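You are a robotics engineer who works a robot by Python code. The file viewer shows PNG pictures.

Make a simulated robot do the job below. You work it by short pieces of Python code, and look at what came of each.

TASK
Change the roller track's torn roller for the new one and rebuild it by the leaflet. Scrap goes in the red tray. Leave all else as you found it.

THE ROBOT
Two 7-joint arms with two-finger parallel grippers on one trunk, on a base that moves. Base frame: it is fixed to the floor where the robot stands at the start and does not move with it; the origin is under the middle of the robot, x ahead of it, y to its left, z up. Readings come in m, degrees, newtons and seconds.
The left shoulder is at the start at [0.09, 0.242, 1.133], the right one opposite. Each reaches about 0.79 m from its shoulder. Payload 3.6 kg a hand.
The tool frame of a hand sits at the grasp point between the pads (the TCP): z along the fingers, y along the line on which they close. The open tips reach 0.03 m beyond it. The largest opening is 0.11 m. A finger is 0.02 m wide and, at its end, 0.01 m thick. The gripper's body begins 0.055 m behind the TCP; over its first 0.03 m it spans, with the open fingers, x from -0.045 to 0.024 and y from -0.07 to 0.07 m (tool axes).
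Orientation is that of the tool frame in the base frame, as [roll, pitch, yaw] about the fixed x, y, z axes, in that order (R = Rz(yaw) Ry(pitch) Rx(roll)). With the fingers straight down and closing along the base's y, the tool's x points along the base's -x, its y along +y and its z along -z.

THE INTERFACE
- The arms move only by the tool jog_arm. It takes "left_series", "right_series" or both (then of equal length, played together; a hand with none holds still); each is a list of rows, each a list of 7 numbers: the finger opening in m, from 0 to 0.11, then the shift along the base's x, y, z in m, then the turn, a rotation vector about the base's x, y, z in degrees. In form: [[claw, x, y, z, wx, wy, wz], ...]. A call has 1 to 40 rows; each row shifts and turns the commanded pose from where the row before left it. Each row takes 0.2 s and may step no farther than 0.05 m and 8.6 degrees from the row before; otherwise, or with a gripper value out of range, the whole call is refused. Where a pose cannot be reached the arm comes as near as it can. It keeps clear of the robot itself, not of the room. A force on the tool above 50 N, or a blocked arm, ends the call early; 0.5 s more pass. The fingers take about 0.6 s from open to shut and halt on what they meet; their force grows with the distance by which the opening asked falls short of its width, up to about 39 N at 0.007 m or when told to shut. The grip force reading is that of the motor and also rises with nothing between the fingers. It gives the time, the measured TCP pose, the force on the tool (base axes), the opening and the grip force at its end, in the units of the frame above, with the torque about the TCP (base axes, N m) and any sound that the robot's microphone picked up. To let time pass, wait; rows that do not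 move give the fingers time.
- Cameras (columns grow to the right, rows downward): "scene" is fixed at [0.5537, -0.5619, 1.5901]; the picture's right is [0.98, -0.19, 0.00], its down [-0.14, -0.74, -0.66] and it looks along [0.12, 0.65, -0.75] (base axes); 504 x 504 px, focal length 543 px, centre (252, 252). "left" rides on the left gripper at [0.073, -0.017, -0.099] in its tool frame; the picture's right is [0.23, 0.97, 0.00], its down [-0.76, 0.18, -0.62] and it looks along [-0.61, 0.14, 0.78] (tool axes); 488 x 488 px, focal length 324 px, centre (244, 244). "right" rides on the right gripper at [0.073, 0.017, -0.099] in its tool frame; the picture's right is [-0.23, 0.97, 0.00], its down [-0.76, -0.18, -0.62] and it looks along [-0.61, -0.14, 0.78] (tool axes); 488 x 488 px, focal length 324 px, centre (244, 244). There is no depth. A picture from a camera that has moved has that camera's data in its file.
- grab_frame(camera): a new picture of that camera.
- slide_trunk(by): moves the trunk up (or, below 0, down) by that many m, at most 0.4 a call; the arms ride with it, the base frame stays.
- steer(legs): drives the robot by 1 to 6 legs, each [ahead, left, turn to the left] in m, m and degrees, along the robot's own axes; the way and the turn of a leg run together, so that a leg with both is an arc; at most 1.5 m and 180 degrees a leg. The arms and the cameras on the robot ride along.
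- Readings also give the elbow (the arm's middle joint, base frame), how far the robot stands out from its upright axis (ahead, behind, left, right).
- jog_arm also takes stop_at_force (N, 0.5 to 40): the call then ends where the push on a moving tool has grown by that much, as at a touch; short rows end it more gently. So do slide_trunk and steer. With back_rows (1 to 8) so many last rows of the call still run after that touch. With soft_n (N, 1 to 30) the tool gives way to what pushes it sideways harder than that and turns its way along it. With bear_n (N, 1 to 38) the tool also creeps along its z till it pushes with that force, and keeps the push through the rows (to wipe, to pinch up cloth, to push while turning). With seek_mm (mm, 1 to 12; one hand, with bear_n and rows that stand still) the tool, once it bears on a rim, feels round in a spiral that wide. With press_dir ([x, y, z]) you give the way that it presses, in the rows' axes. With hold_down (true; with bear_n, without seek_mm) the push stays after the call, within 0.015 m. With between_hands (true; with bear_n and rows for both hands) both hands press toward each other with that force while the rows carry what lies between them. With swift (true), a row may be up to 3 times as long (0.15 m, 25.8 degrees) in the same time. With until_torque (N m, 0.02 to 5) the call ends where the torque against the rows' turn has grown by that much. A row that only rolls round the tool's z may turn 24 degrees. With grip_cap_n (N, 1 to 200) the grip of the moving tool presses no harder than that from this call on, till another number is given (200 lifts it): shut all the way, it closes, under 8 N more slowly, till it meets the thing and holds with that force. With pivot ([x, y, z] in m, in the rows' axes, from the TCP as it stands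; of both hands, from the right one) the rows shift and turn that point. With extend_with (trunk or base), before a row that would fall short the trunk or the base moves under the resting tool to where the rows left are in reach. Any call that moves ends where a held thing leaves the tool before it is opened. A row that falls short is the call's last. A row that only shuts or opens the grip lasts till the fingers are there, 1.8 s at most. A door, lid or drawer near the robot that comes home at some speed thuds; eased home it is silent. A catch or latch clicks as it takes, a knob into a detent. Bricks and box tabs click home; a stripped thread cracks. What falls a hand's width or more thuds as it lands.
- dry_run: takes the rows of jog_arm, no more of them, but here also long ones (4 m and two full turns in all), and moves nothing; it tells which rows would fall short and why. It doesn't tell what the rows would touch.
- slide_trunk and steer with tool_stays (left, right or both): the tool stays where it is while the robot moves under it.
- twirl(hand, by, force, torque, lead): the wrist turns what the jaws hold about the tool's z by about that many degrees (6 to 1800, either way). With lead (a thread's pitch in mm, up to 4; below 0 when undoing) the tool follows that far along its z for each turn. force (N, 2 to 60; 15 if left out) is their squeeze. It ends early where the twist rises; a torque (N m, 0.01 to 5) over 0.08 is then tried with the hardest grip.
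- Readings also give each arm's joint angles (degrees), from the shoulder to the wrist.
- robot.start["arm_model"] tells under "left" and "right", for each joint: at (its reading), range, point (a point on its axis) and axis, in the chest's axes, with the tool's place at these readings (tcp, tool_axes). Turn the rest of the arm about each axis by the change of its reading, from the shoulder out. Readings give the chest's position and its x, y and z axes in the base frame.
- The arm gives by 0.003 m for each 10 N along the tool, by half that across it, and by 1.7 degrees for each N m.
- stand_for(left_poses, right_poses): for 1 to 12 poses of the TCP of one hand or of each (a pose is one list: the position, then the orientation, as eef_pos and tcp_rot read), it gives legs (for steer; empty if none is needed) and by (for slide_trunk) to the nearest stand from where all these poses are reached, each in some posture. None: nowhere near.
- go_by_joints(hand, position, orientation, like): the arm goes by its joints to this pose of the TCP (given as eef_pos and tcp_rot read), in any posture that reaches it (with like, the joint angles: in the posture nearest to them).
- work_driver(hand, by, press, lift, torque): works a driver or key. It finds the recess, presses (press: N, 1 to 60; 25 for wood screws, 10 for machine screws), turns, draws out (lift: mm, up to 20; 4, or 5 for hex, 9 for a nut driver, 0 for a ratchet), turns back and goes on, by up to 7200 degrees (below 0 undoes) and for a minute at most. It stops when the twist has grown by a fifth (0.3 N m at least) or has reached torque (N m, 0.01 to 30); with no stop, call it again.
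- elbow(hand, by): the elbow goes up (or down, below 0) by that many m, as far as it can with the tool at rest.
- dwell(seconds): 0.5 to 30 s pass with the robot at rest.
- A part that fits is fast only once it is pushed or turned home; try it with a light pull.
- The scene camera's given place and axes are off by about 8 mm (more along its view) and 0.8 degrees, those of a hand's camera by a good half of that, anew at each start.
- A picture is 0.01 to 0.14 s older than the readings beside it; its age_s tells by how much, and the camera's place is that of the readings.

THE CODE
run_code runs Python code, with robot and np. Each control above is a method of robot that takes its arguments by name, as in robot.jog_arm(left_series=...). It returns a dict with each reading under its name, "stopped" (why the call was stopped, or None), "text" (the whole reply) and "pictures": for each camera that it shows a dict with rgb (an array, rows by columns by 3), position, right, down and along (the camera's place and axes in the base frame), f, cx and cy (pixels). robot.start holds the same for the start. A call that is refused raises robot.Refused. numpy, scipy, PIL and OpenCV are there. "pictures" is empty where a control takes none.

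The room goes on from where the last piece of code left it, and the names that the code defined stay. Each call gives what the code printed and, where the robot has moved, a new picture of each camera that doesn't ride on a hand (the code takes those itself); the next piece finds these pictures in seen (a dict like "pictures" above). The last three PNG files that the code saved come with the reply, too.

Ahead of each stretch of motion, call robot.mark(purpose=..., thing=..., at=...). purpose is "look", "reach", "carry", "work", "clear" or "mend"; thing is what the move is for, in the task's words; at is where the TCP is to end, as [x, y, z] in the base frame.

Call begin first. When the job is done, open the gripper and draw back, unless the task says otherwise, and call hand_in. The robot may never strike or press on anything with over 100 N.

Request:
begin()

```text
The code runs in /workdir/runs/start0.
t: 0.0
left_eef_pos: [0.4107, 0.2907, 1.0518]
left_tcp_rot: [179.9, 0.0, -180.0]
left_contact_force: [0.2, 0.7, -0.2]
left_ft_torque: [-0.01, 0.0, 0.0]
left_width: 0.1099
left_finger_force: 0.0
left_joint angles: [109.7, 65.5, -77.7, 122.3, 152.4, -132.3, 107.5]
left_elbow: [0.2434, 0.5142, 1.161]
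right_eef_pos: [0.4084, -0.0518, 1.0848]
right_tcp_rot: [-180.0, 0.0, -179.9]
right_contact_force: [0.1, 0.1, 0.2]
right_ft_torque: [-0.02, 0.01, 0.01]
right_width: 0.1097
right_finger_force: 0.0
right_joint angles: [129.3, 23.0, -94.5, 109.1, -97.4, 106.7, -129.3]
right_elbow: [0.3565, -0.3378, 1.2715]
trunk travel left (down, up): [-0.25, 0.513]
robot x, y, heading: [-0.0001, -0.0008, 0.0]
stands out: [0.468, 0.27, 0.582, 0.393]
chest position: [0.0728, -0.0, 1.1371]
chest axes: [[0.9805, 0.0, -0.1965], [0.0, 1.0, -0.0001], [0.1965, 0.0001, 0.9805]]
at 0 s; pictures: scene
```

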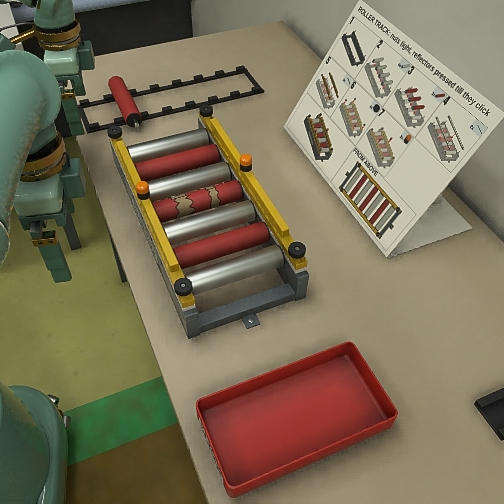

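```python
from PIL import Image
import os, json
def save(p,name,scale=2,crop=None):
    im=Image.fromarray(p['rgb'])
    if crop: im=im.crop(crop)
    im=im.resize((int(im.width*scale),int(im.height*scale)),Image.LANCZOS)
    im.save(name)
P={}
for c in ['scene','left','right']:
    r=robot.grab_frame(camera=c)
    P[c]=r['pictures'][c]
    print(c,{k:v for k,v in P[c].items() if k!='rgb'})
    save(P[c],c+'.png',2)
print(robot.start.keys())
print(robot.start['arm_model'])
```

```text
scene {'position': array([ 0.5537, -0.5619,  1.5901]), 'right': array([ 0.9823, -0.1872,  0.    ]), 'down': array([-0.1411, -0.74  , -0.6576]), 'along': array([ 0.1231,  0.646 , -0.7533]), 'f': 543.1, 'cx': 252.0, 'cy': 252.0, 'age_s': 0.107}
left {'position': array([0.3371, 0.2733, 1.1503]), 'right': array([-0.2267,  0.974 , -0.0014]), 'down': array([0.7618, 0.1783, 0.6228]), 'along': array([ 0.6068,  0.1401, -0.7824]), 'f': 324.2, 'cx': 244.0, 'cy': 244.0, 'age_s': 0.125}
right {'position': array([ 0.3355, -0.0356,  1.1826]), 'right': array([ 0.2283,  0.9736, -0.0018]), 'down': array([ 0.7619, -0.1776,  0.6228]), 'along': array([ 0.6061, -0.1436, -0.7823]), 'f': 324.2, 'cx': 244.0, 'cy': 244.0, 'age_s': 0.131}
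dict_keys(['stopped', 'text', 't', 'left_eef_pos', 'left_tcp_rot', 'left_contact_force', 'left_ft_torque', 'left_width', 'left_finger_force', 'left_joint angles', 'left_elbow', 'right_eef_pos', 'right_tcp_rot', 'right_contact_force', 'right_ft_torque', 'right_width', 'right_finger_force', 'right_joint angles', 'right_elbow', 'trunk travel left (down, up)', 'robot x, y, heading', 'stands out', 'chest position', 'chest axes', 'pictures', 'arm_model'])
{'left': {'at': [109.65, 65.55, -77.73, 122.33, 152.4, -132.25, 107.51], 'range': [[-66.0, 170.0], [-23.0, 147.0], [-147.0, 147.0], [2.0, 144.0], [-164.0, 164.0], [-164.0, 164.0], [-172.0, 172.0]], 'point': [[0.0193, 0.1735, 0.0002], [0.0193, 0.2416, 0.0002], [0.0558, 0.3268, 0.0133], [0.1633, 0.5138, 0.0583], [0.2252, 0.4535, 0.1016], [0.3112, 0.2912, 0.1696], [0.322, 0.2912, 0.1157]], 'axis': [[0.0, -1.0, -0.0001], [-0.3368, -0.0001, 0.9416], [-0.3898, -0.9103, -0.1395], [0.5113, -0.0879, -0.8549], [-0.4387, 0.8287, -0.3476], [-0.9083, 0.2601, 0.3276], [-0.1969, 0.0005, 0.9804]], 'slides': [False, False, False, False, False, False, False], 'tcp': [0.3486, 0.2912, -0.0166], 'tool_axes': [[-0.9804, -0.0007, -0.1969], [-0.0006, 1.0, -0.0006], [0.1969, -0.0005, -0.9804]]}, 'right': {'at': [129.33, 22.98, -94.54, 109.09, -97.4, 106.7, -129.31], 'range': [[-66.0, 170.0], [-23.0, 147.0], [-147.0, 147.0], [2.0, 144.0], [-164.0, 164.0], [-164.0, 164.0], [-172.0, 172.0]], 'point': [[0.0193, -0.1738, 0.0002], [0.0193, -0.2418, 0.0001], [0.086, -0.2784, 0.0548], [0.2517, -0.3369, 0.1877], [0.2837, -0.2472, 0.2041], [0.3031, -0.0523, 0.2011], [0.3139, -0.0523, 0.1472]], 'axis': [[0.0, -1.0, -0.0001], [0.6342, 0.0001, -0.7732], [0.7118, -0.3904, 0.5838], [-0.6083, 0.0728, 0.7904], [0.0989, 0.995, -0.0156], [-0.559, 0.5485, -0.6218], [0.1961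, 0.0001, -0.9806]], 'slides': [False, False, False, False, False, False, False], 'tcp': [0.3404, -0.0523, 0.0148], 'tool_axes': [[-0.9806, -0.0002, -0.1961], [-0.0002, 1.0, 0.0001], [0.1961, 0.0001, -0.9806]]}}
at 0 s; pictures: scene.png, left.png, right.png
```

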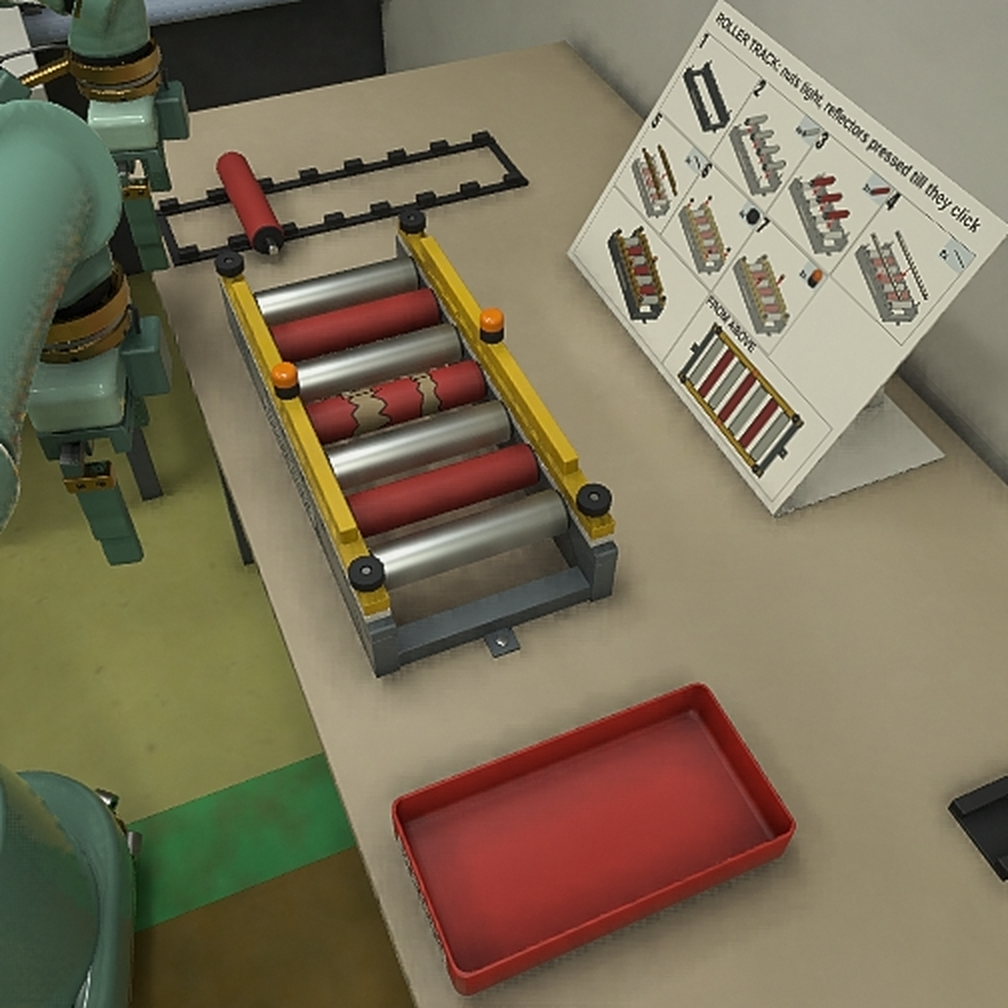

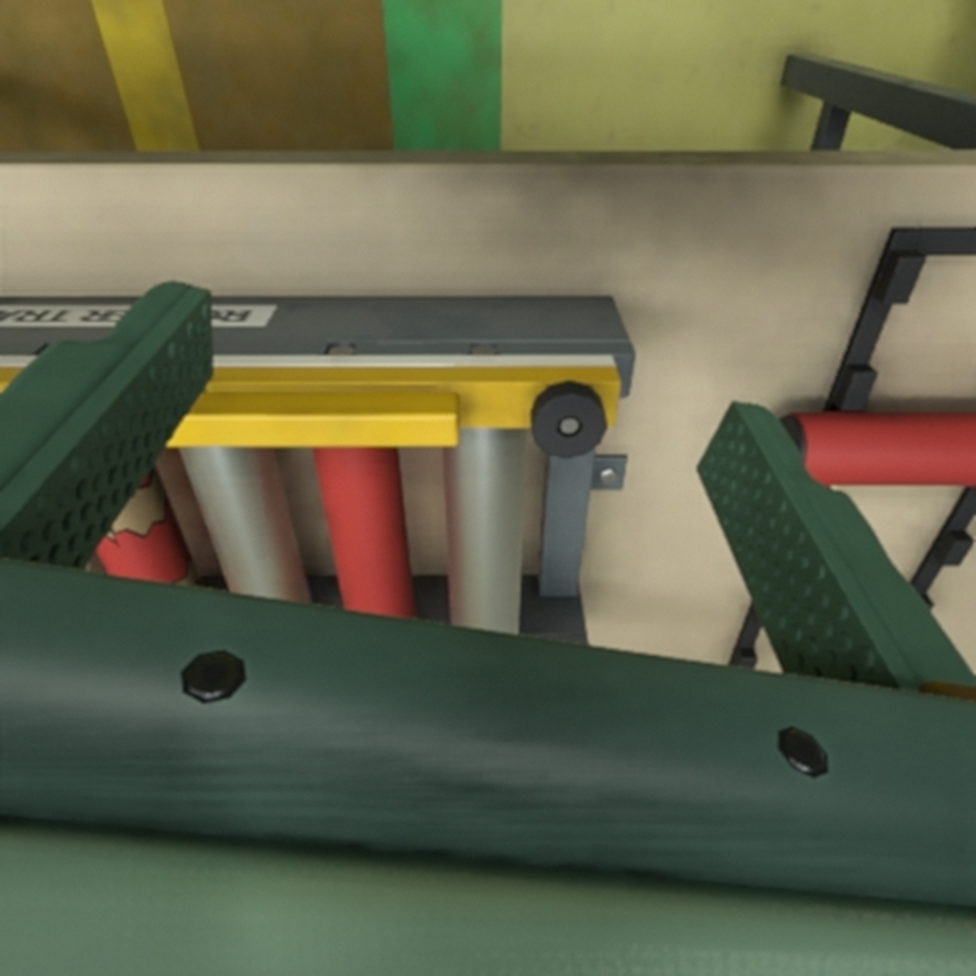

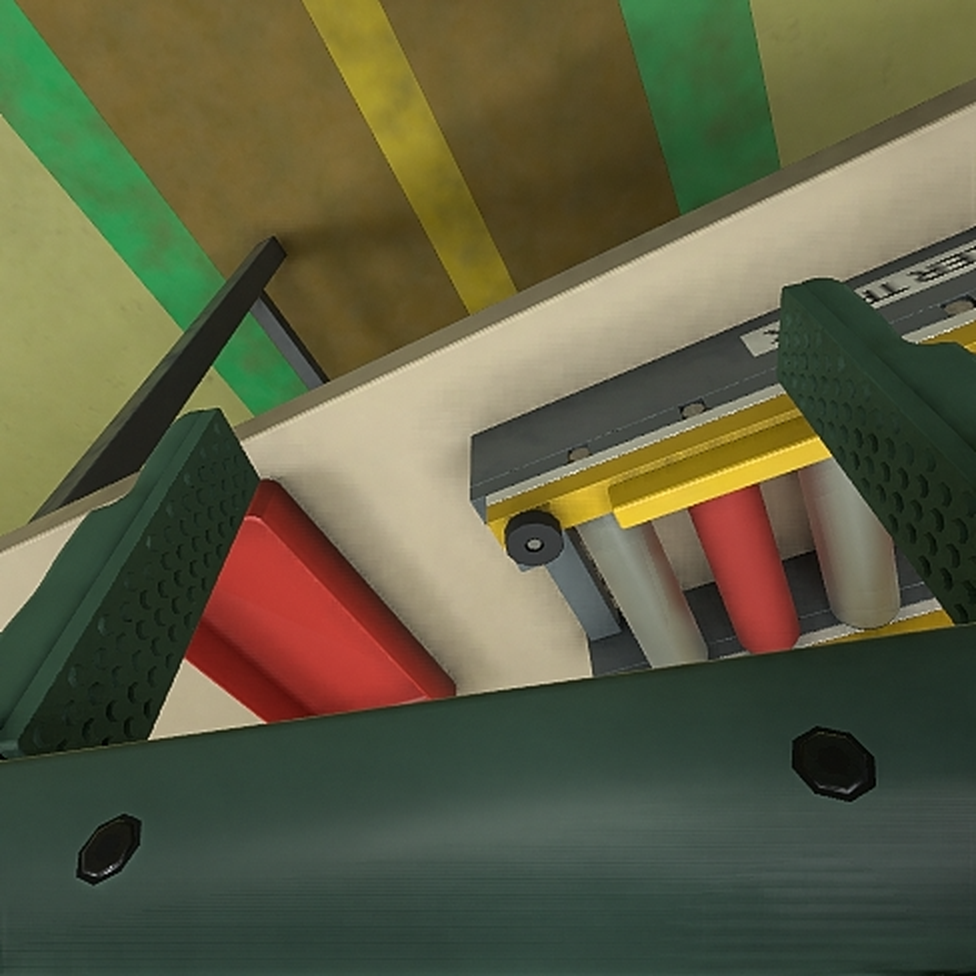

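```python
import cv2
fr=[robot.grab_frame(camera='scene')['pictures']['scene']['rgb'].astype(float) for i in range(12)]
avg=np.mean(fr,0)
print(np.std(fr,0).mean())
S0=dict(P['scene']); S0['rgb']=avg.round().astype(np.uint8)
src=np.float32([[361,-2],[504+2,114],[388,256],[284,128]])
dst=np.float32([[0,0],[1300,0],[1300,1100],[0,1100]])
H=cv2.getPerspectiveTransform(src,dst)
w=cv2.warpPerspective(S0['rgb'],H,(1300,1100),flags=cv2.INTER_CUBIC)
Image.fromarray(w).save('leaf.png')
save(S0,'track.png',5,(90,80,330,350))
```

```text
0.7157425411918393
at 0 s; pictures: leaf.png, track.png
```

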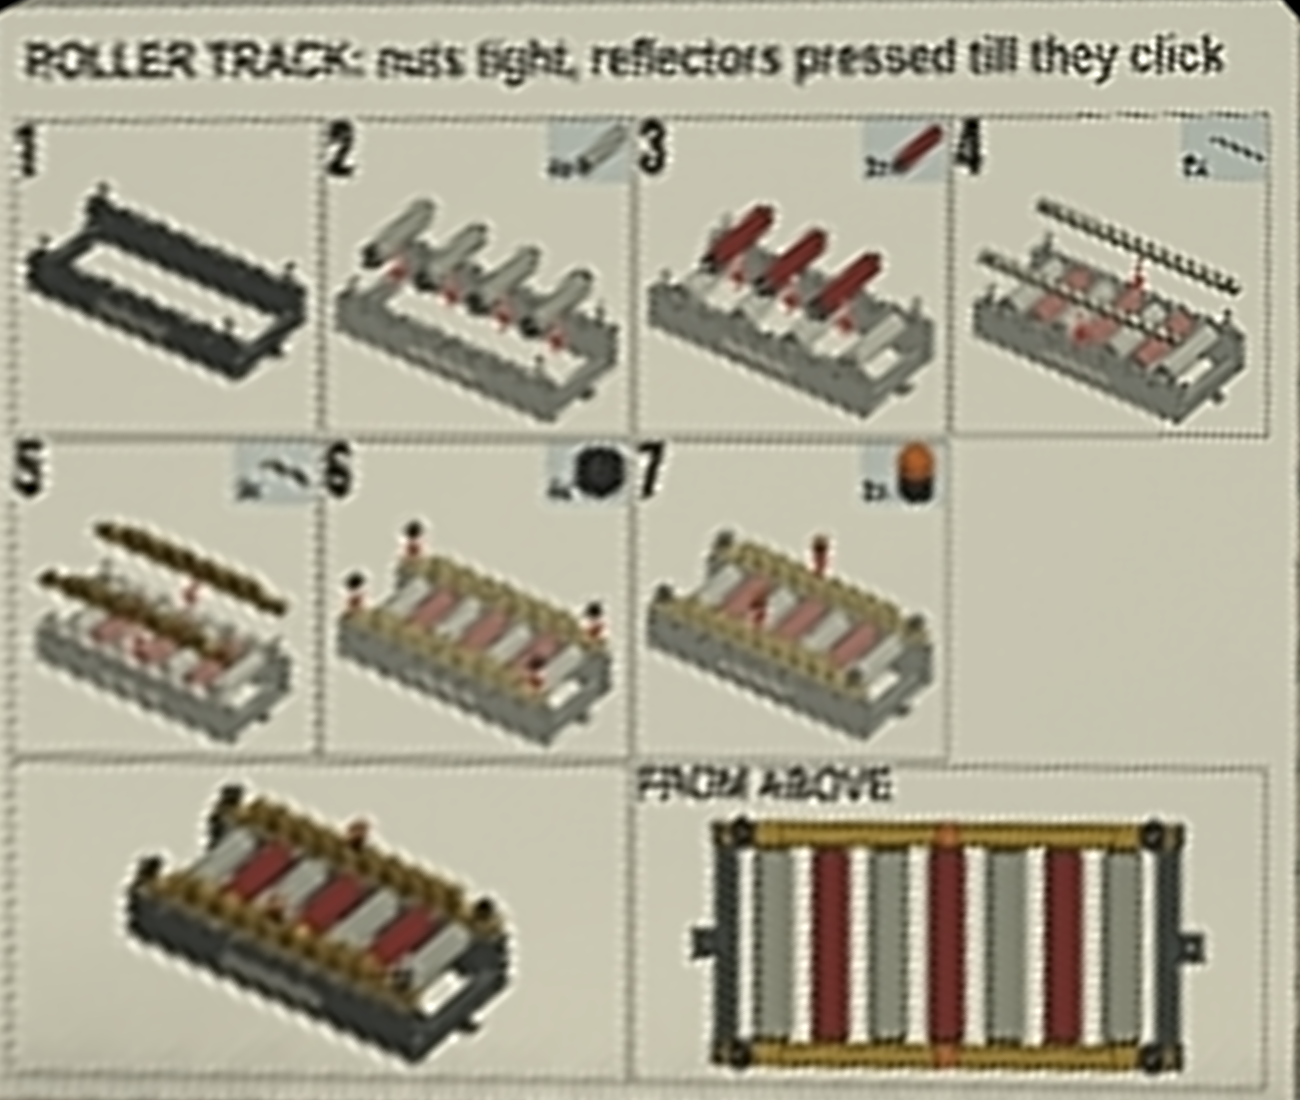

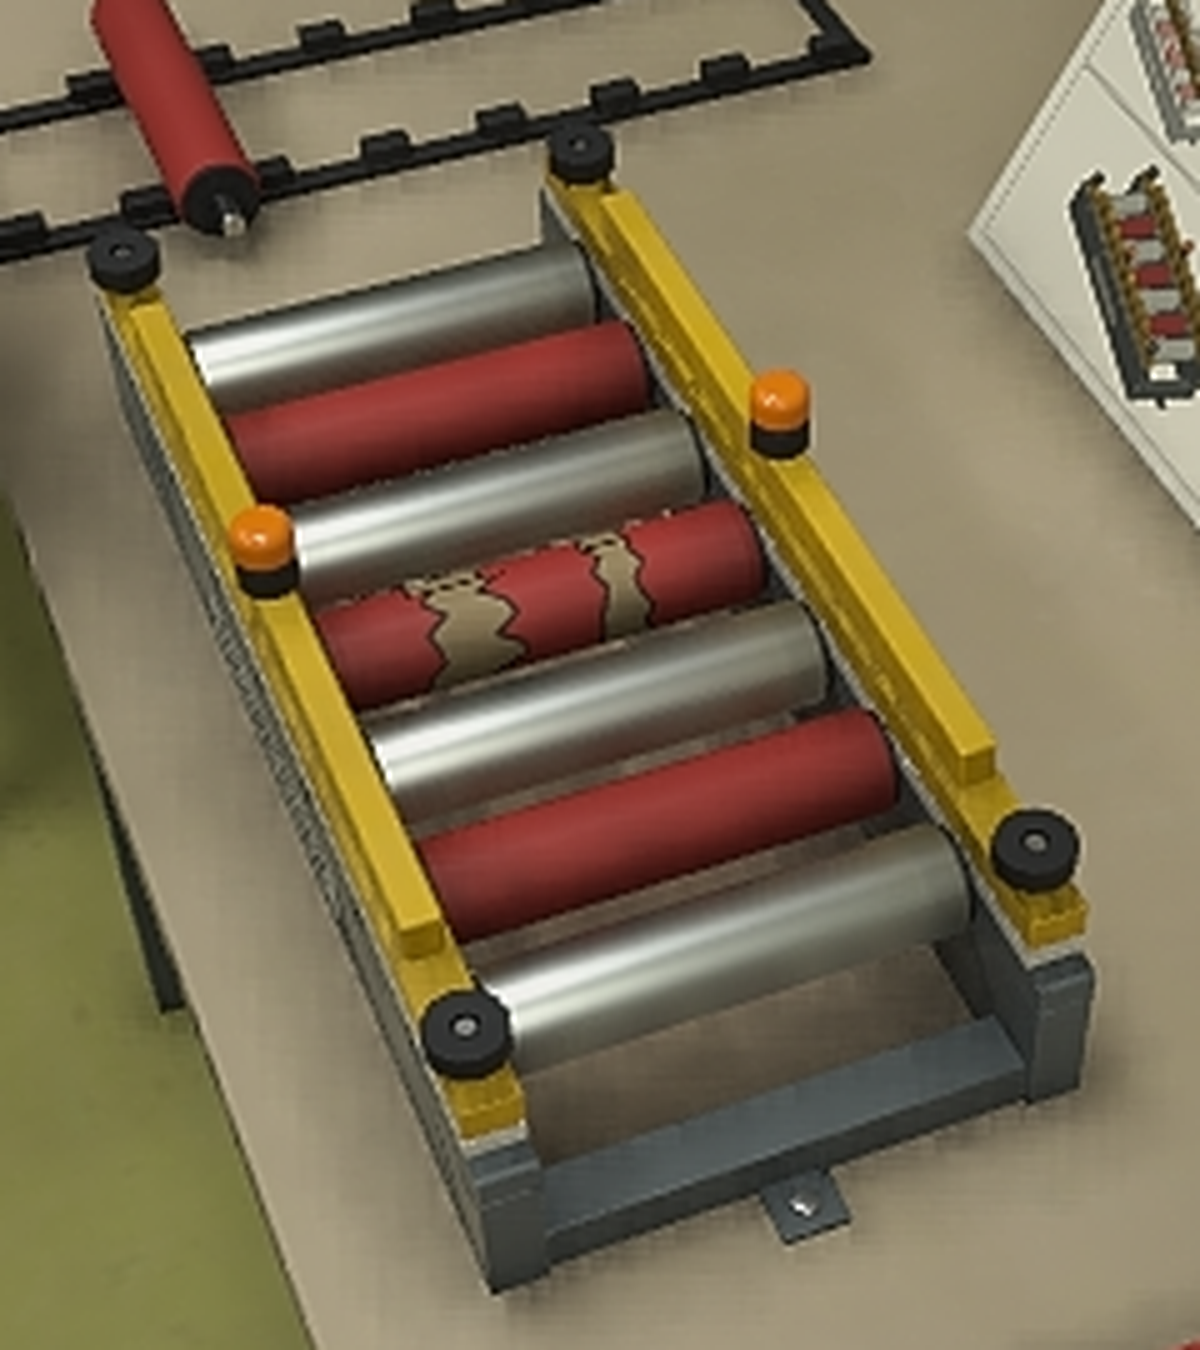

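```python
def ray(p,u,v):
    d=np.array(p['along'])+np.array(p['right'])*(u-p['cx'])/p['f']+np.array(p['down'])*(v-p['cy'])/p['f']
    return np.array(p['position']),d/np.linalg.norm(d)
def tri(*obs):
    A=np.zeros((3,3));b=np.zeros(3)
    R=[ray(*o) for o in obs]
    for o,d in R:
        M=np.eye(3)-np.outer(d,d);A+=M;b+=M@o
    x=np.linalg.solve(A,b)
    return x.round(4),[round(float(np.linalg.norm(np.cross(x-o,d))),4) for o,d in R]
def onz(p,u,v,z):
    o,d=ray(p,u,v);return (o+d*(z-o[2])/d[2]).round(4)
def proj(p,X):
    d=np.array(X)-np.array(p['position']);z=d@np.array(p['along'])
    return np.array([p['cx']+p['f']*(d@np.array(p['right']))/z,p['cy']+p['f']*(d@np.array(p['down']))/z])
def tk(x,y): return (S0,90+x/5,80+y/5)
print('nut NL',tri(tk(122,252),(P['left'],569/2,426/2)))
print('nut NR',tri(tk(465,1027),(P['right'],534/2,544/2)))
print('frame NR bottom',tri(tk(495,1293),(P['right'],472/2,436/2)))
print('rail ridge NR top corner',tri(tk(400,932),(P['right'],610/2,487/2)),tri(tk(400,932),(P['right'],620/2,528/2)))
save(P['left'],'l.png',5,(130,110,380,330))
save(P['right'],'r.png',5,(220,130,488,350))
```

```text
nut NL (array([0.4543, 0.3303, 0.9588]), [0.0022, 0.0022])
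nut NR (array([ 0.5461, -0.0639,  0.9583]), [0.0011, 0.0011])
frame NR bottom (array([ 0.5428, -0.095 ,  0.8619]), [0.0006, 0.0006])
rail ridge NR top corner (array([ 0.5284, -0.0224,  0.952 ]), [0.0023, 0.0023]) (array([ 0.533 , -0.0266,  0.9667]), [0.0053, 0.0053])
at 0 s; pictures: l.png, r.png
```

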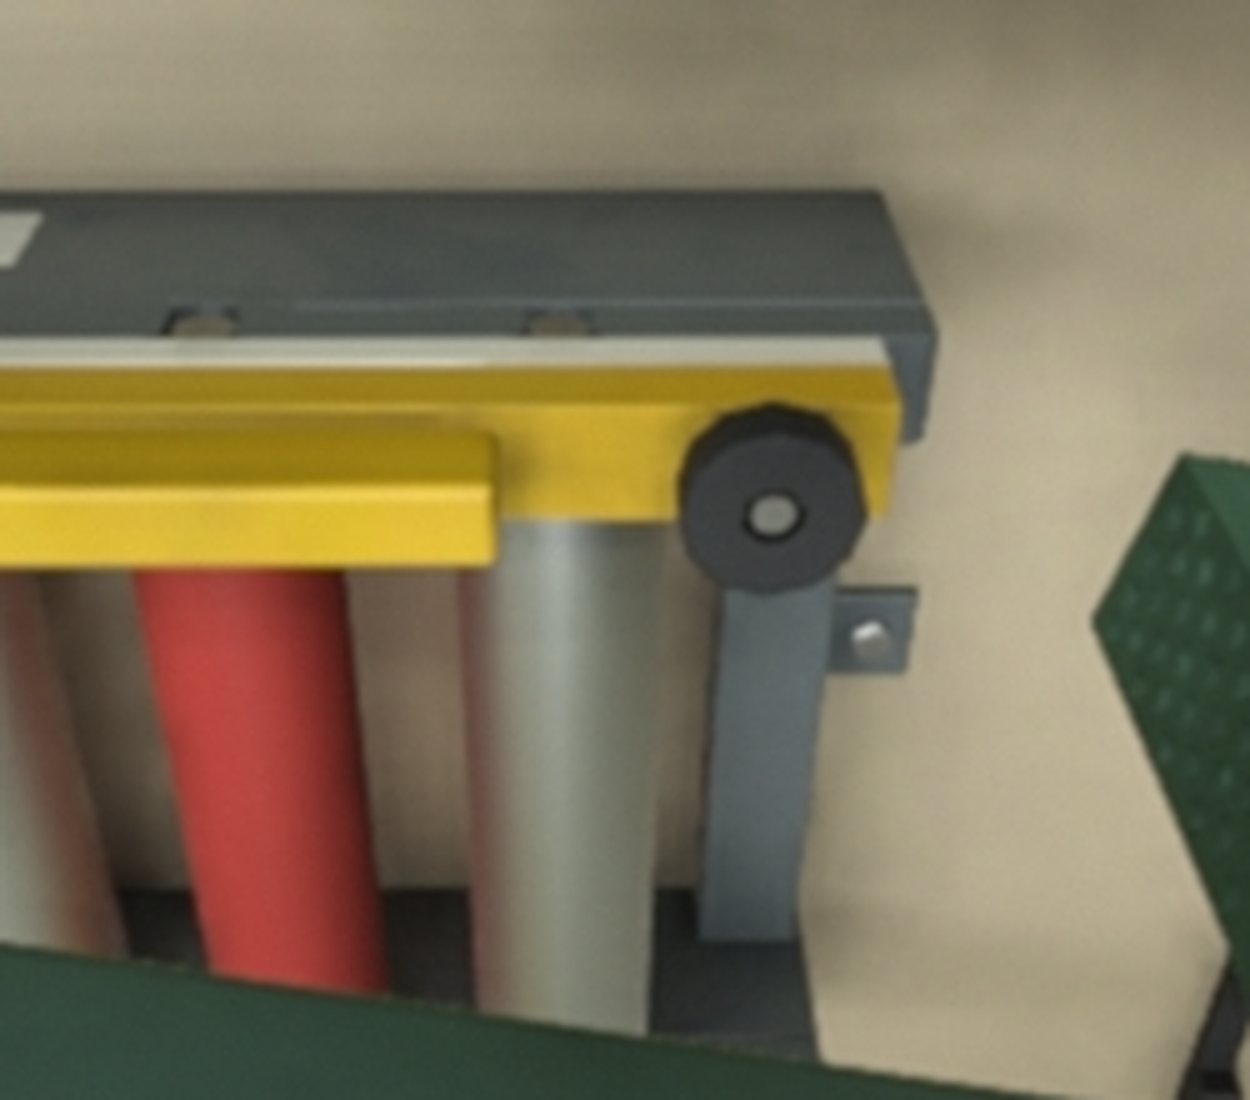

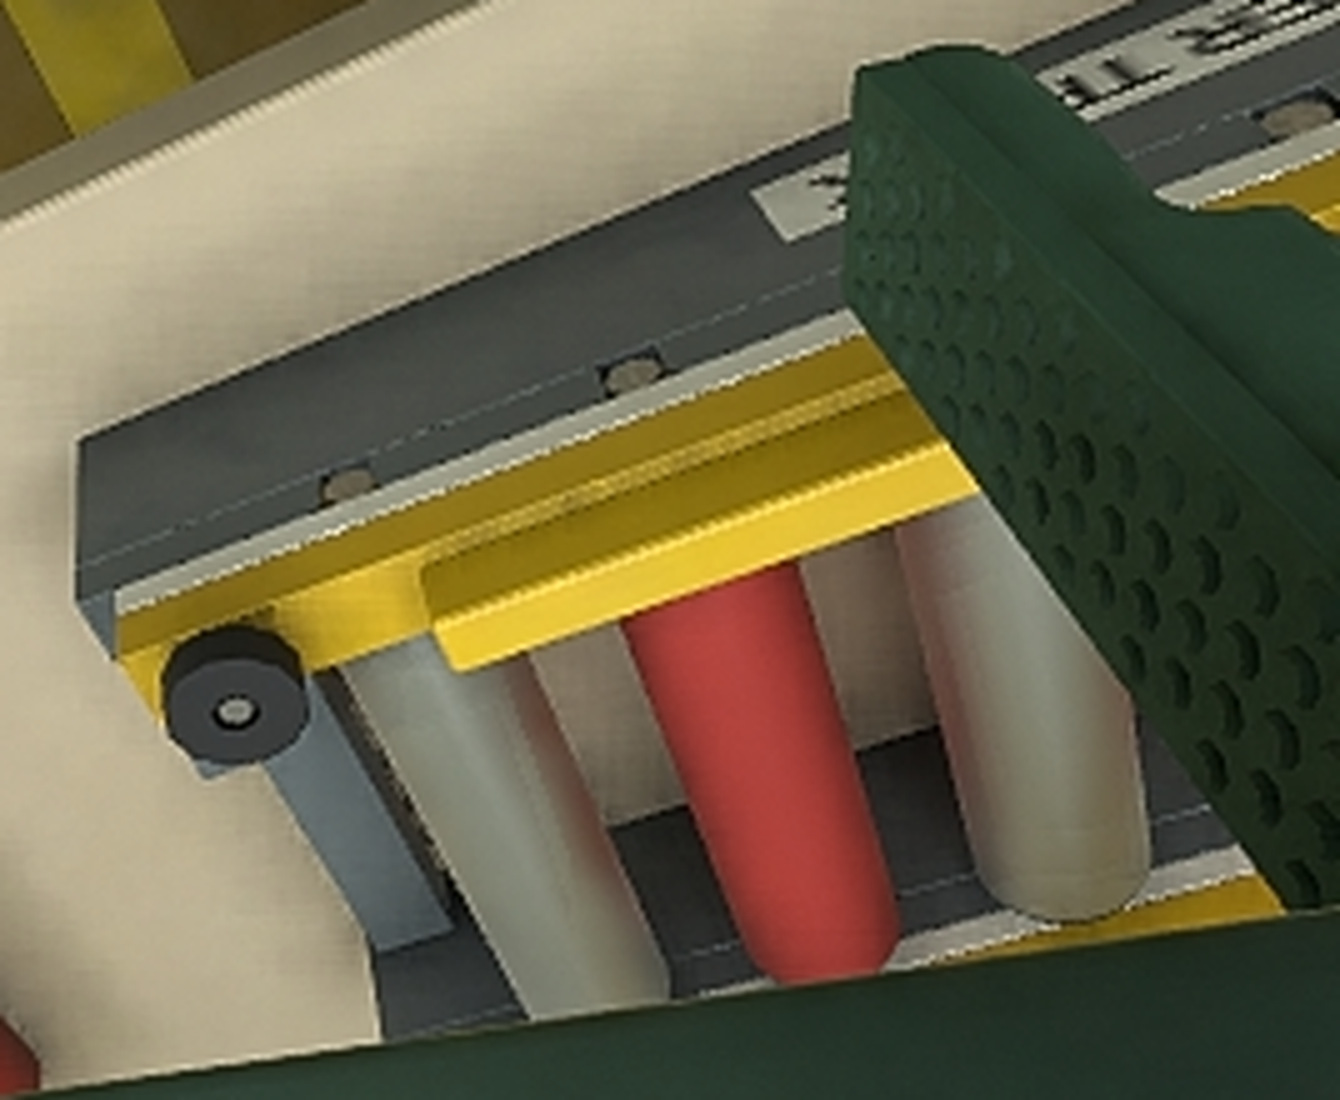

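```python
def s2(x,y,z): return onz(S0,x/2,y/2,z)
for n,(x,y) in dict(NL=(122,252),NR=(465,1027),FL=(580,145),FR=(1036,843)).items(): print(n,onz(*tk(x,y),0.9585))
for n,(x,y) in dict(refN=(261,527),refF=(779,390)).items(): print(n,onz(*tk(x,y),0.995),onz(*tk(x,y),0.985))
for n,(x,y,z) in dict(tray1=(393,803,.90),tray2=(702,683,.90),tray3=(797,826,.90),tray4=(462,980,.90),rack1=(176,264,.865),rack2=(528,183,.865),rack3=(488,133,.865),rack4=(158,205,.865),newA=(268,241,.89),newB=(230,165,.89),
   leafBL=(570,256,.87),leafBR=(776,514,.87),leafbase=(944,455,.86),black1=(950,805,.87),black2=(1005,878,.86),tabfar=(565,41,.86),tabl=(190,112,.86),edge1=(160,290,.86),edge2=(415,1005,.86),back=(1008,470,.86)).items(): print(n,s2(x,y,z))
# top view mosaic at table height
def ortho(p,z,x0,x1,y0,y1,res=0.001):
    xs=np.arange(x1,x0,-res);ys=np.arange(y1,y0,-res)
    X,Y=np.meshgrid(xs,ys,indexing='ij')
    D=np.stack([X,Y,np.full_like(X,z)],-1)-np.array(p['position'])
    zz=D@np.array(p['along'])
    u=p['cx']+p['f']*(D@np.array(p['right']))/zz;v=p['cy']+p['f']*(D@np.array(p['down']))/zz
    u[zz<=0]=-10
    return cv2.remap(p['rgb'],(u-.5).astype(np.float32),(v-.5).astype(np.float32),cv2.INTER_CUBIC)
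o=ortho(S0,.86,.2,1.3,-.5,1.1,0.00125)
for x in np.arange(.2,1.31,.1):
    r=int((1.3-x)/.00125);cv2.line(o,(0,r),(o.shape[1],r),(0,255,255),1);cv2.putText(o,'%.1f'%x,(2,r-2),0,.5,(255,255,255))
for y in np.arange(-.5,1.11,.1):
    c=int((1.1-y)/.00125);cv2.line(o,(c,0),(c,o.shape[0]),(0,255,255),1);cv2.putText(o,'%.1f'%y,(c+2,14),0,.5,(255,255,255))
Image.fromarray(o).save('top.png')
save(S0,'rack.png',6,(70,55,280,150))
save(S0,'blk.png',6,(420,350,504,470))
```

```text
NL [0.4555 0.3334 0.9585]
NR [ 0.5454 -0.0651  0.9585]
FL [0.6376 0.3708 0.9585]
FR [ 0.7271 -0.0265  0.9585]
refN [0.5022 0.1234 0.995 ] [0.5014 0.1349 0.985 ]
refF [0.6805 0.1604 0.995 ] [0.6827 0.1726 0.985 ]
tray1 [ 0.5418 -0.2211  0.9   ]
tray2 [ 0.7771 -0.1695  0.9   ]
tray3 [ 0.8057 -0.2882  0.9   ]
tray4 [ 0.5691 -0.3439  0.9   ]
rack1 [0.3839 0.4709 0.865 ]
rack2 [0.7956 0.5544 0.865 ]
rack3 [0.7688 0.6745 0.865 ]
rack4 [0.3624 0.5903 0.865 ]
newA [0.4875 0.4585 0.89  ]
newB [0.4507 0.6186 0.89  ]
leafBL [0.8104 0.3975 0.87  ]
leafBR [ 9.025e-01 -2.000e-04  8.700e-01]
leafbase [1.0858 0.047  0.86  ]
black1 [ 0.9288 -0.2817  0.87  ]
black2 [ 0.9469 -0.3347  0.86  ]
tabfar [0.9217 0.9059 0.86  ]
tabl [0.3981 0.8066 0.86  ]
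edge1 [0.3662 0.4343 0.86  ]
edge2 [ 0.5382 -0.3408  0.86  ]
back [1.1349 0.0183 0.86  ]
at 0 s; pictures: top.png, rack.png, blk.png
```

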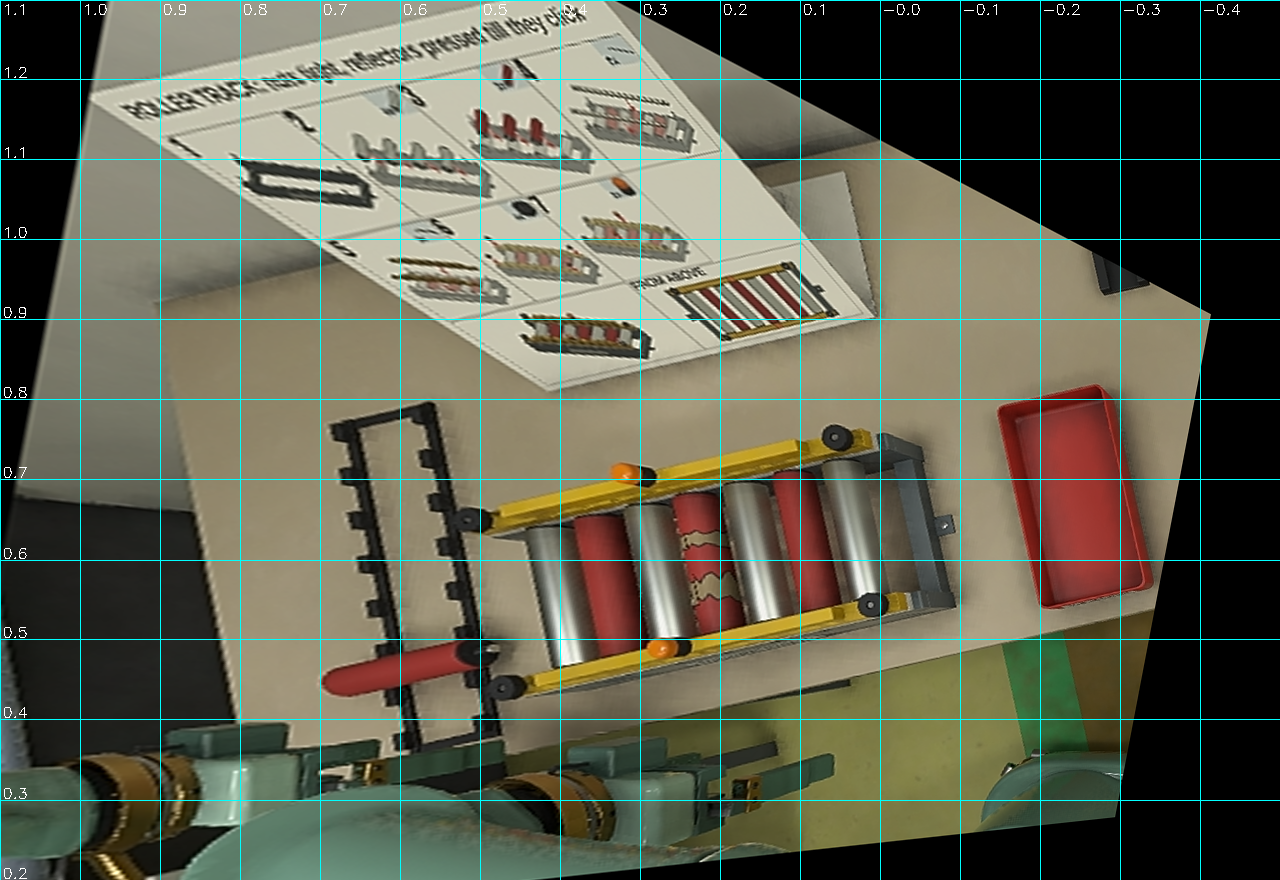

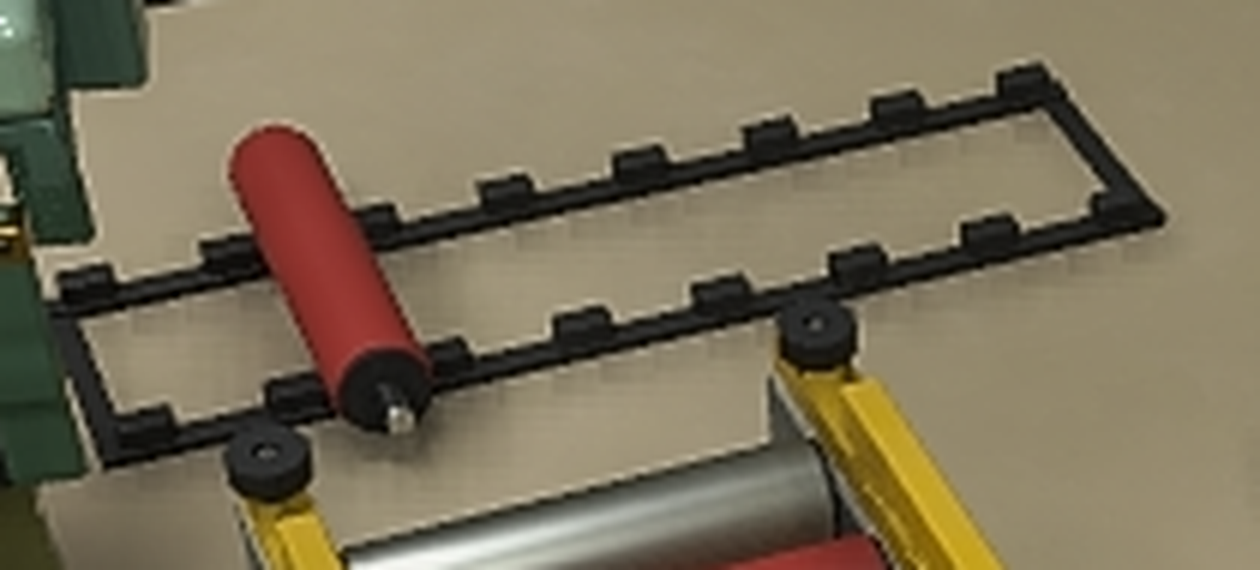

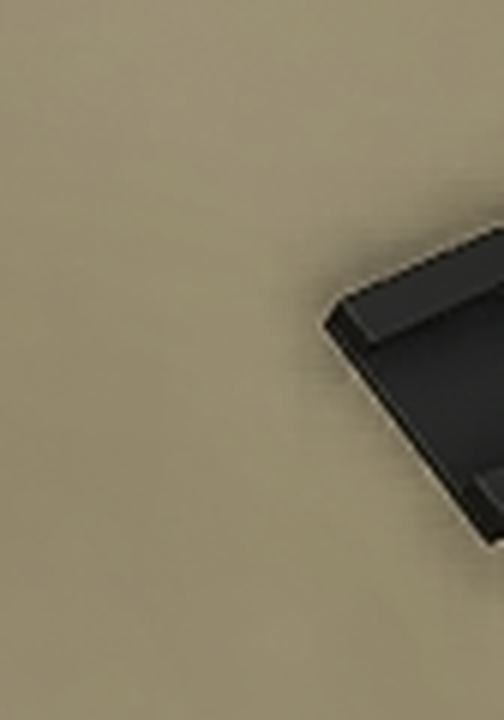

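```python
from scipy.spatial.transform import Rotation as Rot
YAW=12.9
U=np.array([-np.sin(np.radians(YAW)),np.cos(np.radians(YAW)),0]);W=np.array([U[1],-U[0],0]);Z=np.array([0,0,1.])
O=np.array([0.591,0.152,0])
def T(u,w,z): return O+u*U+w*W+z*Z
def toT(X): d=np.array(X)-O;return np.array([d@U,d@W,d[2]]).round(4)
def onw(p,u,v,w):
    o,d=ray(p,u,v);t=((w-(o-O)@W)/(d@W));return toT(o+t*d)
def lp(x,y): return (P['left'],130+x/5,110+y/5)
b=toT(onz(*lp(878,190),.86));print(b)
for n,xy in dict(split=(925,303),top=(935,332),stripb=(885,338),stript=(890,367),railt=(902,403),ax1=(560,325),ax2=(203,325)).items(): print(n,onw(*lp(*xy),b[1]))
print('nut',toT(onz(*lp(773,513),.9585)),toT(onz(*lp(680,505),.9585)),toT(onz(*lp(867,515),.9585)))
for y in (12,103,-77):
  for L,Rr in [([T(.204,.093,.98),T(.204,-.093,.98),T(0,.093,1.0),T(.4,-.03,.91),T(.19,.21,.89)],[T(-.204,.093,.98),T(-.204,-.093,.98),T(0,-.093,1.0),T(-.42,0,.93),T(-.19,.21,.89)])]:
    r=robot.stand_for(left_poses=[list(x)+[180,0,180+y] for x in L],right_poses=[list(x)+[180,0,180+y] for x in Rr])
    print(y,r['text'])
```

```text
[ 0.232  -0.1032  0.86  ]
split [ 0.2327 -0.1032  0.9069]
top [ 0.2325 -0.1032  0.9172]
stripb [ 0.2243 -0.1032  0.9193]
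stript [ 0.2237 -0.1032  0.9288]
railt [ 0.2237 -0.1032  0.9399]
ax1 [ 0.1734 -0.1032  0.9153]
ax2 [ 0.1169 -0.1032  0.9157]
nut [ 0.2036 -0.0961  0.9585] [ 0.1904 -0.0973  0.9585] [ 0.2169 -0.0958  0.9585]
12 legs: [[0.225, -0.075, 0.0], [0.0, 0.0, 15.0]]
by: -0.1
103 legs: [[0.225, -0.075, 0.0], [0.0, 0.0, 15.0]]
by: -0.1
-77 legs: [[0.225, -0.075, 0.0], [0.0, 0.0, 15.0]]
by: -0.1
at 0 s; pictures: scene
```

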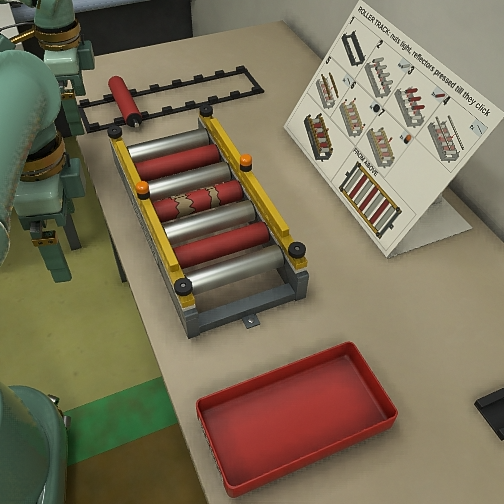

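```python
from scipy.optimize import least_squares
AM=robot.start['arm_model']
def fk(h,q,full=False):
    m=AM[h];R=np.eye(3);t=np.zeros(3);pts=[]
    for i in range(7):
        a=np.array(m['axis'][i]);a=a/np.linalg.norm(a);p=np.array(m['point'][i])
        pts.append(R@p+t)
        Ri=Rot.from_rotvec(a*np.radians(q[i]-m['at'][i])).as_matrix()
        t=t+R@(p-Ri@p);R=R@Ri
    X=R@np.array(m['tcp'])+t;A=R@np.array(m['tool_axes']).T
    return (X,A,pts) if full else (X,A)
def chest(r): return np.array(r['chest position']),np.array(r['chest axes']).T
C0=chest(robot.start)
def fkb(h,q,C):
    X,A,pts=fk(h,q,True);return C[0]+C[1]@X,C[1]@A,[C[0]+C[1]@p for p in pts]
for h in ('left','right'):
    X,A,_=fkb(h,robot.start[h+'_joint angles'],C0);print(X.round(4),Rot.from_matrix(A).as_euler('xyz',degrees=True).round(1))
def Rdown(yaw): return Rot.from_euler('xyz',[180,0,yaw],degrees=True).as_matrix()   # tool x points to azimuth yaw
def ik(h,X,A,C,q0,wq=0.0003):
    rg=np.array(AM[h]['range'])
    def f(q):
        x,a,_=fkb(h,q,C)
        return np.r_[(x-X)*10,Rot.from_matrix(a@A.T).as_rotvec()*2,(q-q0)*wq]
    s=least_squares(f,np.clip(q0,rg[:,0]+.1,rg[:,1]-.1),bounds=(rg[:,0],rg[:,1]))
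    return s.x,np.linalg.norm(s.fun[:3])/10,np.degrees(np.linalg.norm(s.fun[3:6])/2)
Rz=Rot.from_euler('z',YAW,degrees=True).as_matrix()
B=0.18*W+0.016*U
C1=(B+Rz@C0[0],Rz@C0[1])
np.set_printoptions(suppress=True,linewidth=160)
for h,s in (('left',1),('right',-1)):
  q0=np.array(robot.start[h+'_joint angles'])
  seeds=[q0]
  if h=='right': seeds.append(q0+np.array([0,0,0,0,180,-2*q0[5],180]))
  for sd in seeds:
    print(h,sd)
    for n,X in dict(refl=T(0,s*.093,1.0),nutN=T(s*.204,-.093,.98),nutF=T(s*.204,.093,.98),railN=T(s*.15,-.093,.98),far=T(s*.15,.22,.89),side=T(s*.41,-.02,.9),mid=T(0,0,.93)).items():
        for yw in (180+YAW,180+YAW-s*90):
            q,e,ea=ik(h,X,Rdown(yw),C1,sd);print('  ',n,round(yw),q.round(0),round(e,4),round(ea,1),fkb(h,q,C1)[2][3].round(2))
print('foot R',toT(onz(P['right'],275/2,245/2,.03)),'foot L',toT(onz(P['left'],795/2,70/2,.03)))
```

```text
[0.4116 0.2911 1.0528] [-1.8e+02  1.0e-01  1.8e+02]
[ 0.4094 -0.0523  1.0848] [ 180.   -0. -180.]
left [ 109.7   65.5  -77.7  122.3  152.4 -132.3  107.5]
   refl 193 [ 103.    9.  -82.   80.  132. -122.  113.] 0.0 0.0 [0.51 0.4  1.15]
   refl 103 [  86.    2.  -56.   80.  141. -164.   51.] 0.0 0.0 [0.51 0.37 1.06]
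   nutN 193 [ 101.   57.  -80.  142.  137. -118.  126.] 0.0 0.0 [0.34 0.59 1.14]
   nutN 103 [  80.   52.  -57.  142.  149. -141.   52.] 0.0 0.0 [0.35 0.58 1.07]
   nutF 193 [  97.   41.  -77.   99.  132. -125.  101.] 0.0 0.0 [0.41 0.55 1.12]
   nutF 103 [  78.   34.  -50.   99.  147. -164.   38.] 0.0 0.0 [0.42 0.52 1.04]
   railN 193 [ 102.   44.  -82.  139.  136. -117.  135.] 0.0 0.0 [0.4  0.56 1.14]
   railN 103 [  84.   40.  -63.  139.  149. -143.   63.] 0.0 0.0 [0.41 0.54 1.07]
   far 193 [  93.   15.  -84.   50.  116. -107.   69.] 0.0001 0.0 [0.49 0.43 1.09]
   far 103 [  90.   14.  -77.   50.  111. -111.  -19.] 0.0001 0.0 [0.49 0.43 1.08]
   side 193 [  91.   83.  -87.  117.  117. -101.   66.] 0.0 0.0 [0.2  0.62 1.12]
   side 103 [  88.   83.  -84.  117.  117. -102.  -24.] 0.0 0.0 [0.2  0.62 1.12]
   mid 193 [  94.   14.  -85.  104.  123. -116.  129.] 0.0 0.0 [0.5  0.43 1.1 ]
   mid 103 [  77.   10.  -67.  104.  130. -148.   56.] 0.0 0.0 [0.48 0.4  1.02]
right [ 129.3   23.   -94.5  109.1  -97.4  106.7 -129.3]
   refl 193 [ 119.   13.  -94.  120. -105.   98. -104.] 0.0 0.0 [ 0.61 -0.13  1.22]
   refl 283 [ 141.    7. -112.  128.  -90.   64. -172.] 0.0183 9.3 [ 0.56 -0.12  1.33]
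   nutN 193 [ 123.   56. -105.  142. -110.  100. -127.] 0.0 0.0 [ 0.55 -0.36  1.2 ]
   nutN 283 [ 157.   17. -147.  144.  -97.   44. -172.] 0.0502 13.6 [ 0.52 -0.19  1.37]
   nutF 193 [ 120.   40. -109.   99. -106.   97. -154.] 0.0 0.0 [ 0.59 -0.28  1.21]
   nutF 283 [ 147.   25. -147.  126. -116.   47. -172.] 0.0529 28.1 [ 0.56 -0.22  1.32]
   railN 193 [ 120.   44. -101.  139. -109.   98. -116.] 0.0 0.0 [ 0.59 -0.3   1.21]
   railN 283 [ 159.   12. -144.  144.  -90.   37. -172.] 0.0299 10.4 [ 0.5  -0.17  1.38]
   far 193 [ 106.   13. -115.   50.  -97.   89. -172.] 0.0002 0.1 [ 0.63 -0.13  1.15]
   far 283 [ 126.   15. -147.   96. -118.   33. -172.] 0.0456 31.9 [ 0.61 -0.16  1.24]
   side 193 [ 137.   80. -138.  117. -117.   91. -172.] 0.0001 0.0 [ 0.45 -0.44  1.16]
   side 283 [ 128.   54. -147.  137. -152.   80. -172.] 0.1165 37.0 [ 0.55 -0.35  1.2 ]
   mid 193 [ 111.   12. -103.  104. -111.   92. -118.] 0.0 0.0 [ 0.62 -0.13  1.18]
   mid 283 [ 141.   -2. -133.  117.  -90.   42. -172.] 0.0217 13.3 [ 0.55 -0.07  1.32]
right [ 129.3   23.   -94.5  109.1   82.6 -106.7   50.7]
   refl 193 [ 133.   10. -106.  120.  136.  -79.  123.] 0.0 0.0 [ 0.58 -0.13  1.29]
   refl 283 [118.  13. -93. 120. 135. -99.  47.] 0.0 0.0 [ 0.61 -0.13  1.22]
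   nutN 193 [ 135.   54. -117.  142.  129.  -90.  109.] 0.0 0.0 [ 0.54 -0.35  1.24]
   nutN 283 [ 120.   57. -101.  142.  132. -102.   26.] 0.0 0.0 [ 0.55 -0.36  1.19]
   nutF 193 [ 119.   41. -108.   99.  133.  -99.   86.] 0.0 0.0 [ 0.6  -0.28  1.2 ]
   nutF 283 [ 107.   42.  -91.   99.  131. -112.    4.] 0.0 0.0 [ 0.6  -0.29  1.16]
   railN 193 [ 134.   40. -115.  139.  129.  -83.  115.] 0.0 0.0 [ 0.57 -0.29  1.26]
   railN 283 [ 119.   44. -100.  139.  131.  -99.   34.] 0.0 0.0 [ 0.59 -0.3   1.2 ]
   far 193 [  96.   15.  -89.   50.  119. -104.   68.] 0.0 0.0 [ 0.63 -0.14  1.1 ]
   far 283 [  92.   14.  -80.   50.  113. -109.  -20.] 0.0001 0.0 [ 0.62 -0.14  1.09]
   side 193 [ 113.   83. -111.  117.  117.  -97.   64.] 0.0 0.0 [ 0.45 -0.44  1.14]
   side 283 [ 110.   83. -108.  117.  117.  -98.  -26.] 0.0 0.0 [ 0.45 -0.44  1.13]
   mid 193 [ 116.   11. -108.  104.  126.  -86.  114.] 0.0 0.0 [ 0.62 -0.12  1.2 ]
   mid 283 [ 104.   14.  -95.  104.  123. -102.   32.] 0.0 0.0 [ 0.63 -0.13  1.15]
foot R [-0.6273 -0.1198  0.03  ] foot L [ 0.6215 -0.11    0.03  ]
at 0 s; pictures: none, as the robot has not moved
```

```python
qs=np.array(robot.start['right_joint angles'])
Xr=np.array([0.337,-0.13,1.09])
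qt,e,ea=ik('right',Xr,Rdown(270),C0,np.array([119,44,-100,139,131,-99,34.]));print(qt.round(1),e,ea)
for s in np.linspace(0,1,11):
    q=qs+(qt-qs)*s;X,A,pts=fkb('right',q,C0)
    print(round(s,1),X.round(3),A[:,2].round(2),'cam',(X+A@[.073,.017,-.099]).round(3),'elbow',pts[3].round(2))
```

```text
[ 135.2   39.5  -93.2  130.1  155.5 -106.2   32.8] 8.513822057530911e-06 0.0025467078040260493
0.0 [ 0.409 -0.052  1.085] [-0.  0. -1.] cam [ 0.336 -0.035  1.184] elbow [ 0.36 -0.34  1.27]
0.1 [ 0.359 -0.004  1.101] [-0.23  0.3  -0.93] cam [ 0.316 -0.008  1.217] elbow [ 0.35 -0.35  1.27]
0.2 [0.32  0.043 1.144] [-0.4   0.59 -0.7 ] cam [0.314 0.015 1.265] elbow [ 0.35 -0.35  1.27]
0.3 [0.311 0.079 1.203] [-0.41  0.82 -0.4 ] cam [0.341 0.026 1.311] elbow [ 0.34 -0.36  1.28]
0.4 [0.337 0.098 1.253] [-0.24  0.96 -0.14] cam [0.391 0.02  1.334] elbow [ 0.34 -0.37  1.28]
0.5 [0.385 0.097 1.274] [ 0.05  1.   -0.04] cam [ 0.442 -0.003  1.32 ] elbow [ 0.33 -0.38  1.28]
0.6 [0.432 0.077 1.255] [ 0.34  0.93 -0.14] cam [ 0.469 -0.04   1.276] elbow [ 0.33 -0.39  1.28]
0.7 [0.455 0.039 1.205] [ 0.49  0.77 -0.4 ] cam [ 0.461 -0.084  1.224] elbow [ 0.32 -0.39  1.28]
0.8 [ 0.44  -0.012  1.147] [ 0.46  0.54 -0.7 ] cam [ 0.421 -0.129  1.185] elbow [ 0.32 -0.4   1.28]
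0.9 [ 0.395 -0.071  1.105] [ 0.26  0.27 -0.93] cam [ 0.367 -0.169  1.175] elbow [ 0.31 -0.41  1.28]
1.0 [ 0.337 -0.13   1.09 ] [ 0.  0. -1.] cam [ 0.32  -0.203  1.189] elbow [ 0.31 -0.42  1.28]
at 0 s; pictures: none, as the robot has not moved
```

```python
LOG=[]
def show(r):
    global last
    last=r
    s='t=%.1f stopped=%s'%(r['t'],r['stopped'])
    for h in ('left','right'):
        s+='\n %s T=%s rot=%s F=%s M=%s w=%.4f g=%.1f q=%s'%(h[0],toT(r[h+'_eef_pos']),r[h+'_tcp_rot'],r[h+'_contact_force'],r[h+'_ft_torque'],r[h+'_width'],r[h+'_finger_force'],np.round(r[h+'_joint angles']).astype(int))
    known=('t:','left_','right_','trunk travel','robot x','stands out','chest')
    ex=[l for l in r['text'].split('\n') if not l.startswith(known)]
    if ex: s+='\n | '+' | '.join(ex)
    print(s);return r
VIEWS={}
def snap(h,name=None,n=4):
    rs=[robot.grab_frame(camera=h) for i in range(n)]
    p=dict(rs[-1]['pictures'][h]);p['rgb']=np.mean([r['pictures'][h]['rgb'] for r in rs],0).round().astype(np.uint8)
    p['hand']=h
    if h!='scene':
        p['tcp']=np.array(last[h+'_eef_pos']);p['rot']=last[h+'_tcp_rot']
    if name: VIEWS[name]=p
    return p
robot.mark(purpose='reach',thing='near reflector of the roller track',at=[0.337,-0.13,1.09])
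show(robot.go_by_joints(hand='right',position=[0.337,-0.13,1.09],orientation=[180,0,-90],like=list(map(float,qt))))
```

```text
t=5.2 stopped=None
 l T=[ 0.1758 -0.1451  1.052 ] rot=[-180.0, 0.0, -180.0] F=[-0.9, -0.1, 0.1] M=[0.03, -0.02, 0.01] w=0.1099 g=0.1 q=[ 110   66  -78  122  152 -132  108]
 r T=[-0.2178 -0.31    1.0896] rot=[-179.8, 0.2, -90.1] F=[0.3, 0.5, 0.2] M=[0.0, -0.02, -0.01] w=0.1097 g=0.0 q=[ 135   40  -93  130  155 -106   32]
at 5 s; pictures: scene
```

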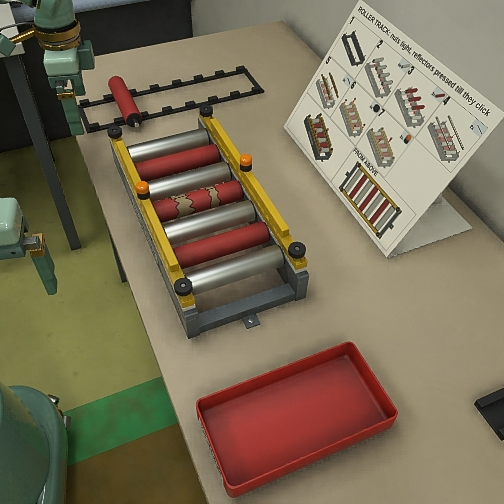

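```python
VIEWS['L0']=dict(P['left'],hand='left',tcp=np.array(robot.start['left_eef_pos']),rot=robot.start['left_tcp_rot'])
VIEWS['R0']=dict(P['right'],hand='right',tcp=np.array(robot.start['right_eef_pos']),rot=robot.start['right_tcp_rot'])
snap('right','R0b')
robot.mark(purpose='reach',thing='roller track',at=list(map(float,B+Rz@Xr)))
r=show(robot.steer(legs=[[0.177,0.036,YAW]]))
print(r['robot x, y, heading'],r['stands out'],r['chest position'])
save(snap('left','L1'),'l.png');save(snap('right','R1'),'r.png')
```

```text
t=8.1 stopped=None
 l T=[ 0.2911 -0.0204  1.0522] rot=[-180.0, 0.0, -167.2] F=[-0.5, 0.4, 0.5] M=[0.01, 0.0, 0.0] w=0.1099 g=0.0 q=[ 110   66  -78  122  152 -132  108]
 r T=[-0.1313 -0.0935  1.0897] rot=[-179.8, 0.2, -77.3] F=[1.2, -0.5, -0.9] M=[-0.02, -0.03, 0.01] w=0.1097 g=0.0 q=[ 135   40  -93  130  155 -106   32]
[0.171, 0.0494, 12.7] [0.465, 0.312, 0.582, 0.481] [0.2401, 0.0706, 1.1369]
at 8 s; pictures: scene, l.png, r.png
```

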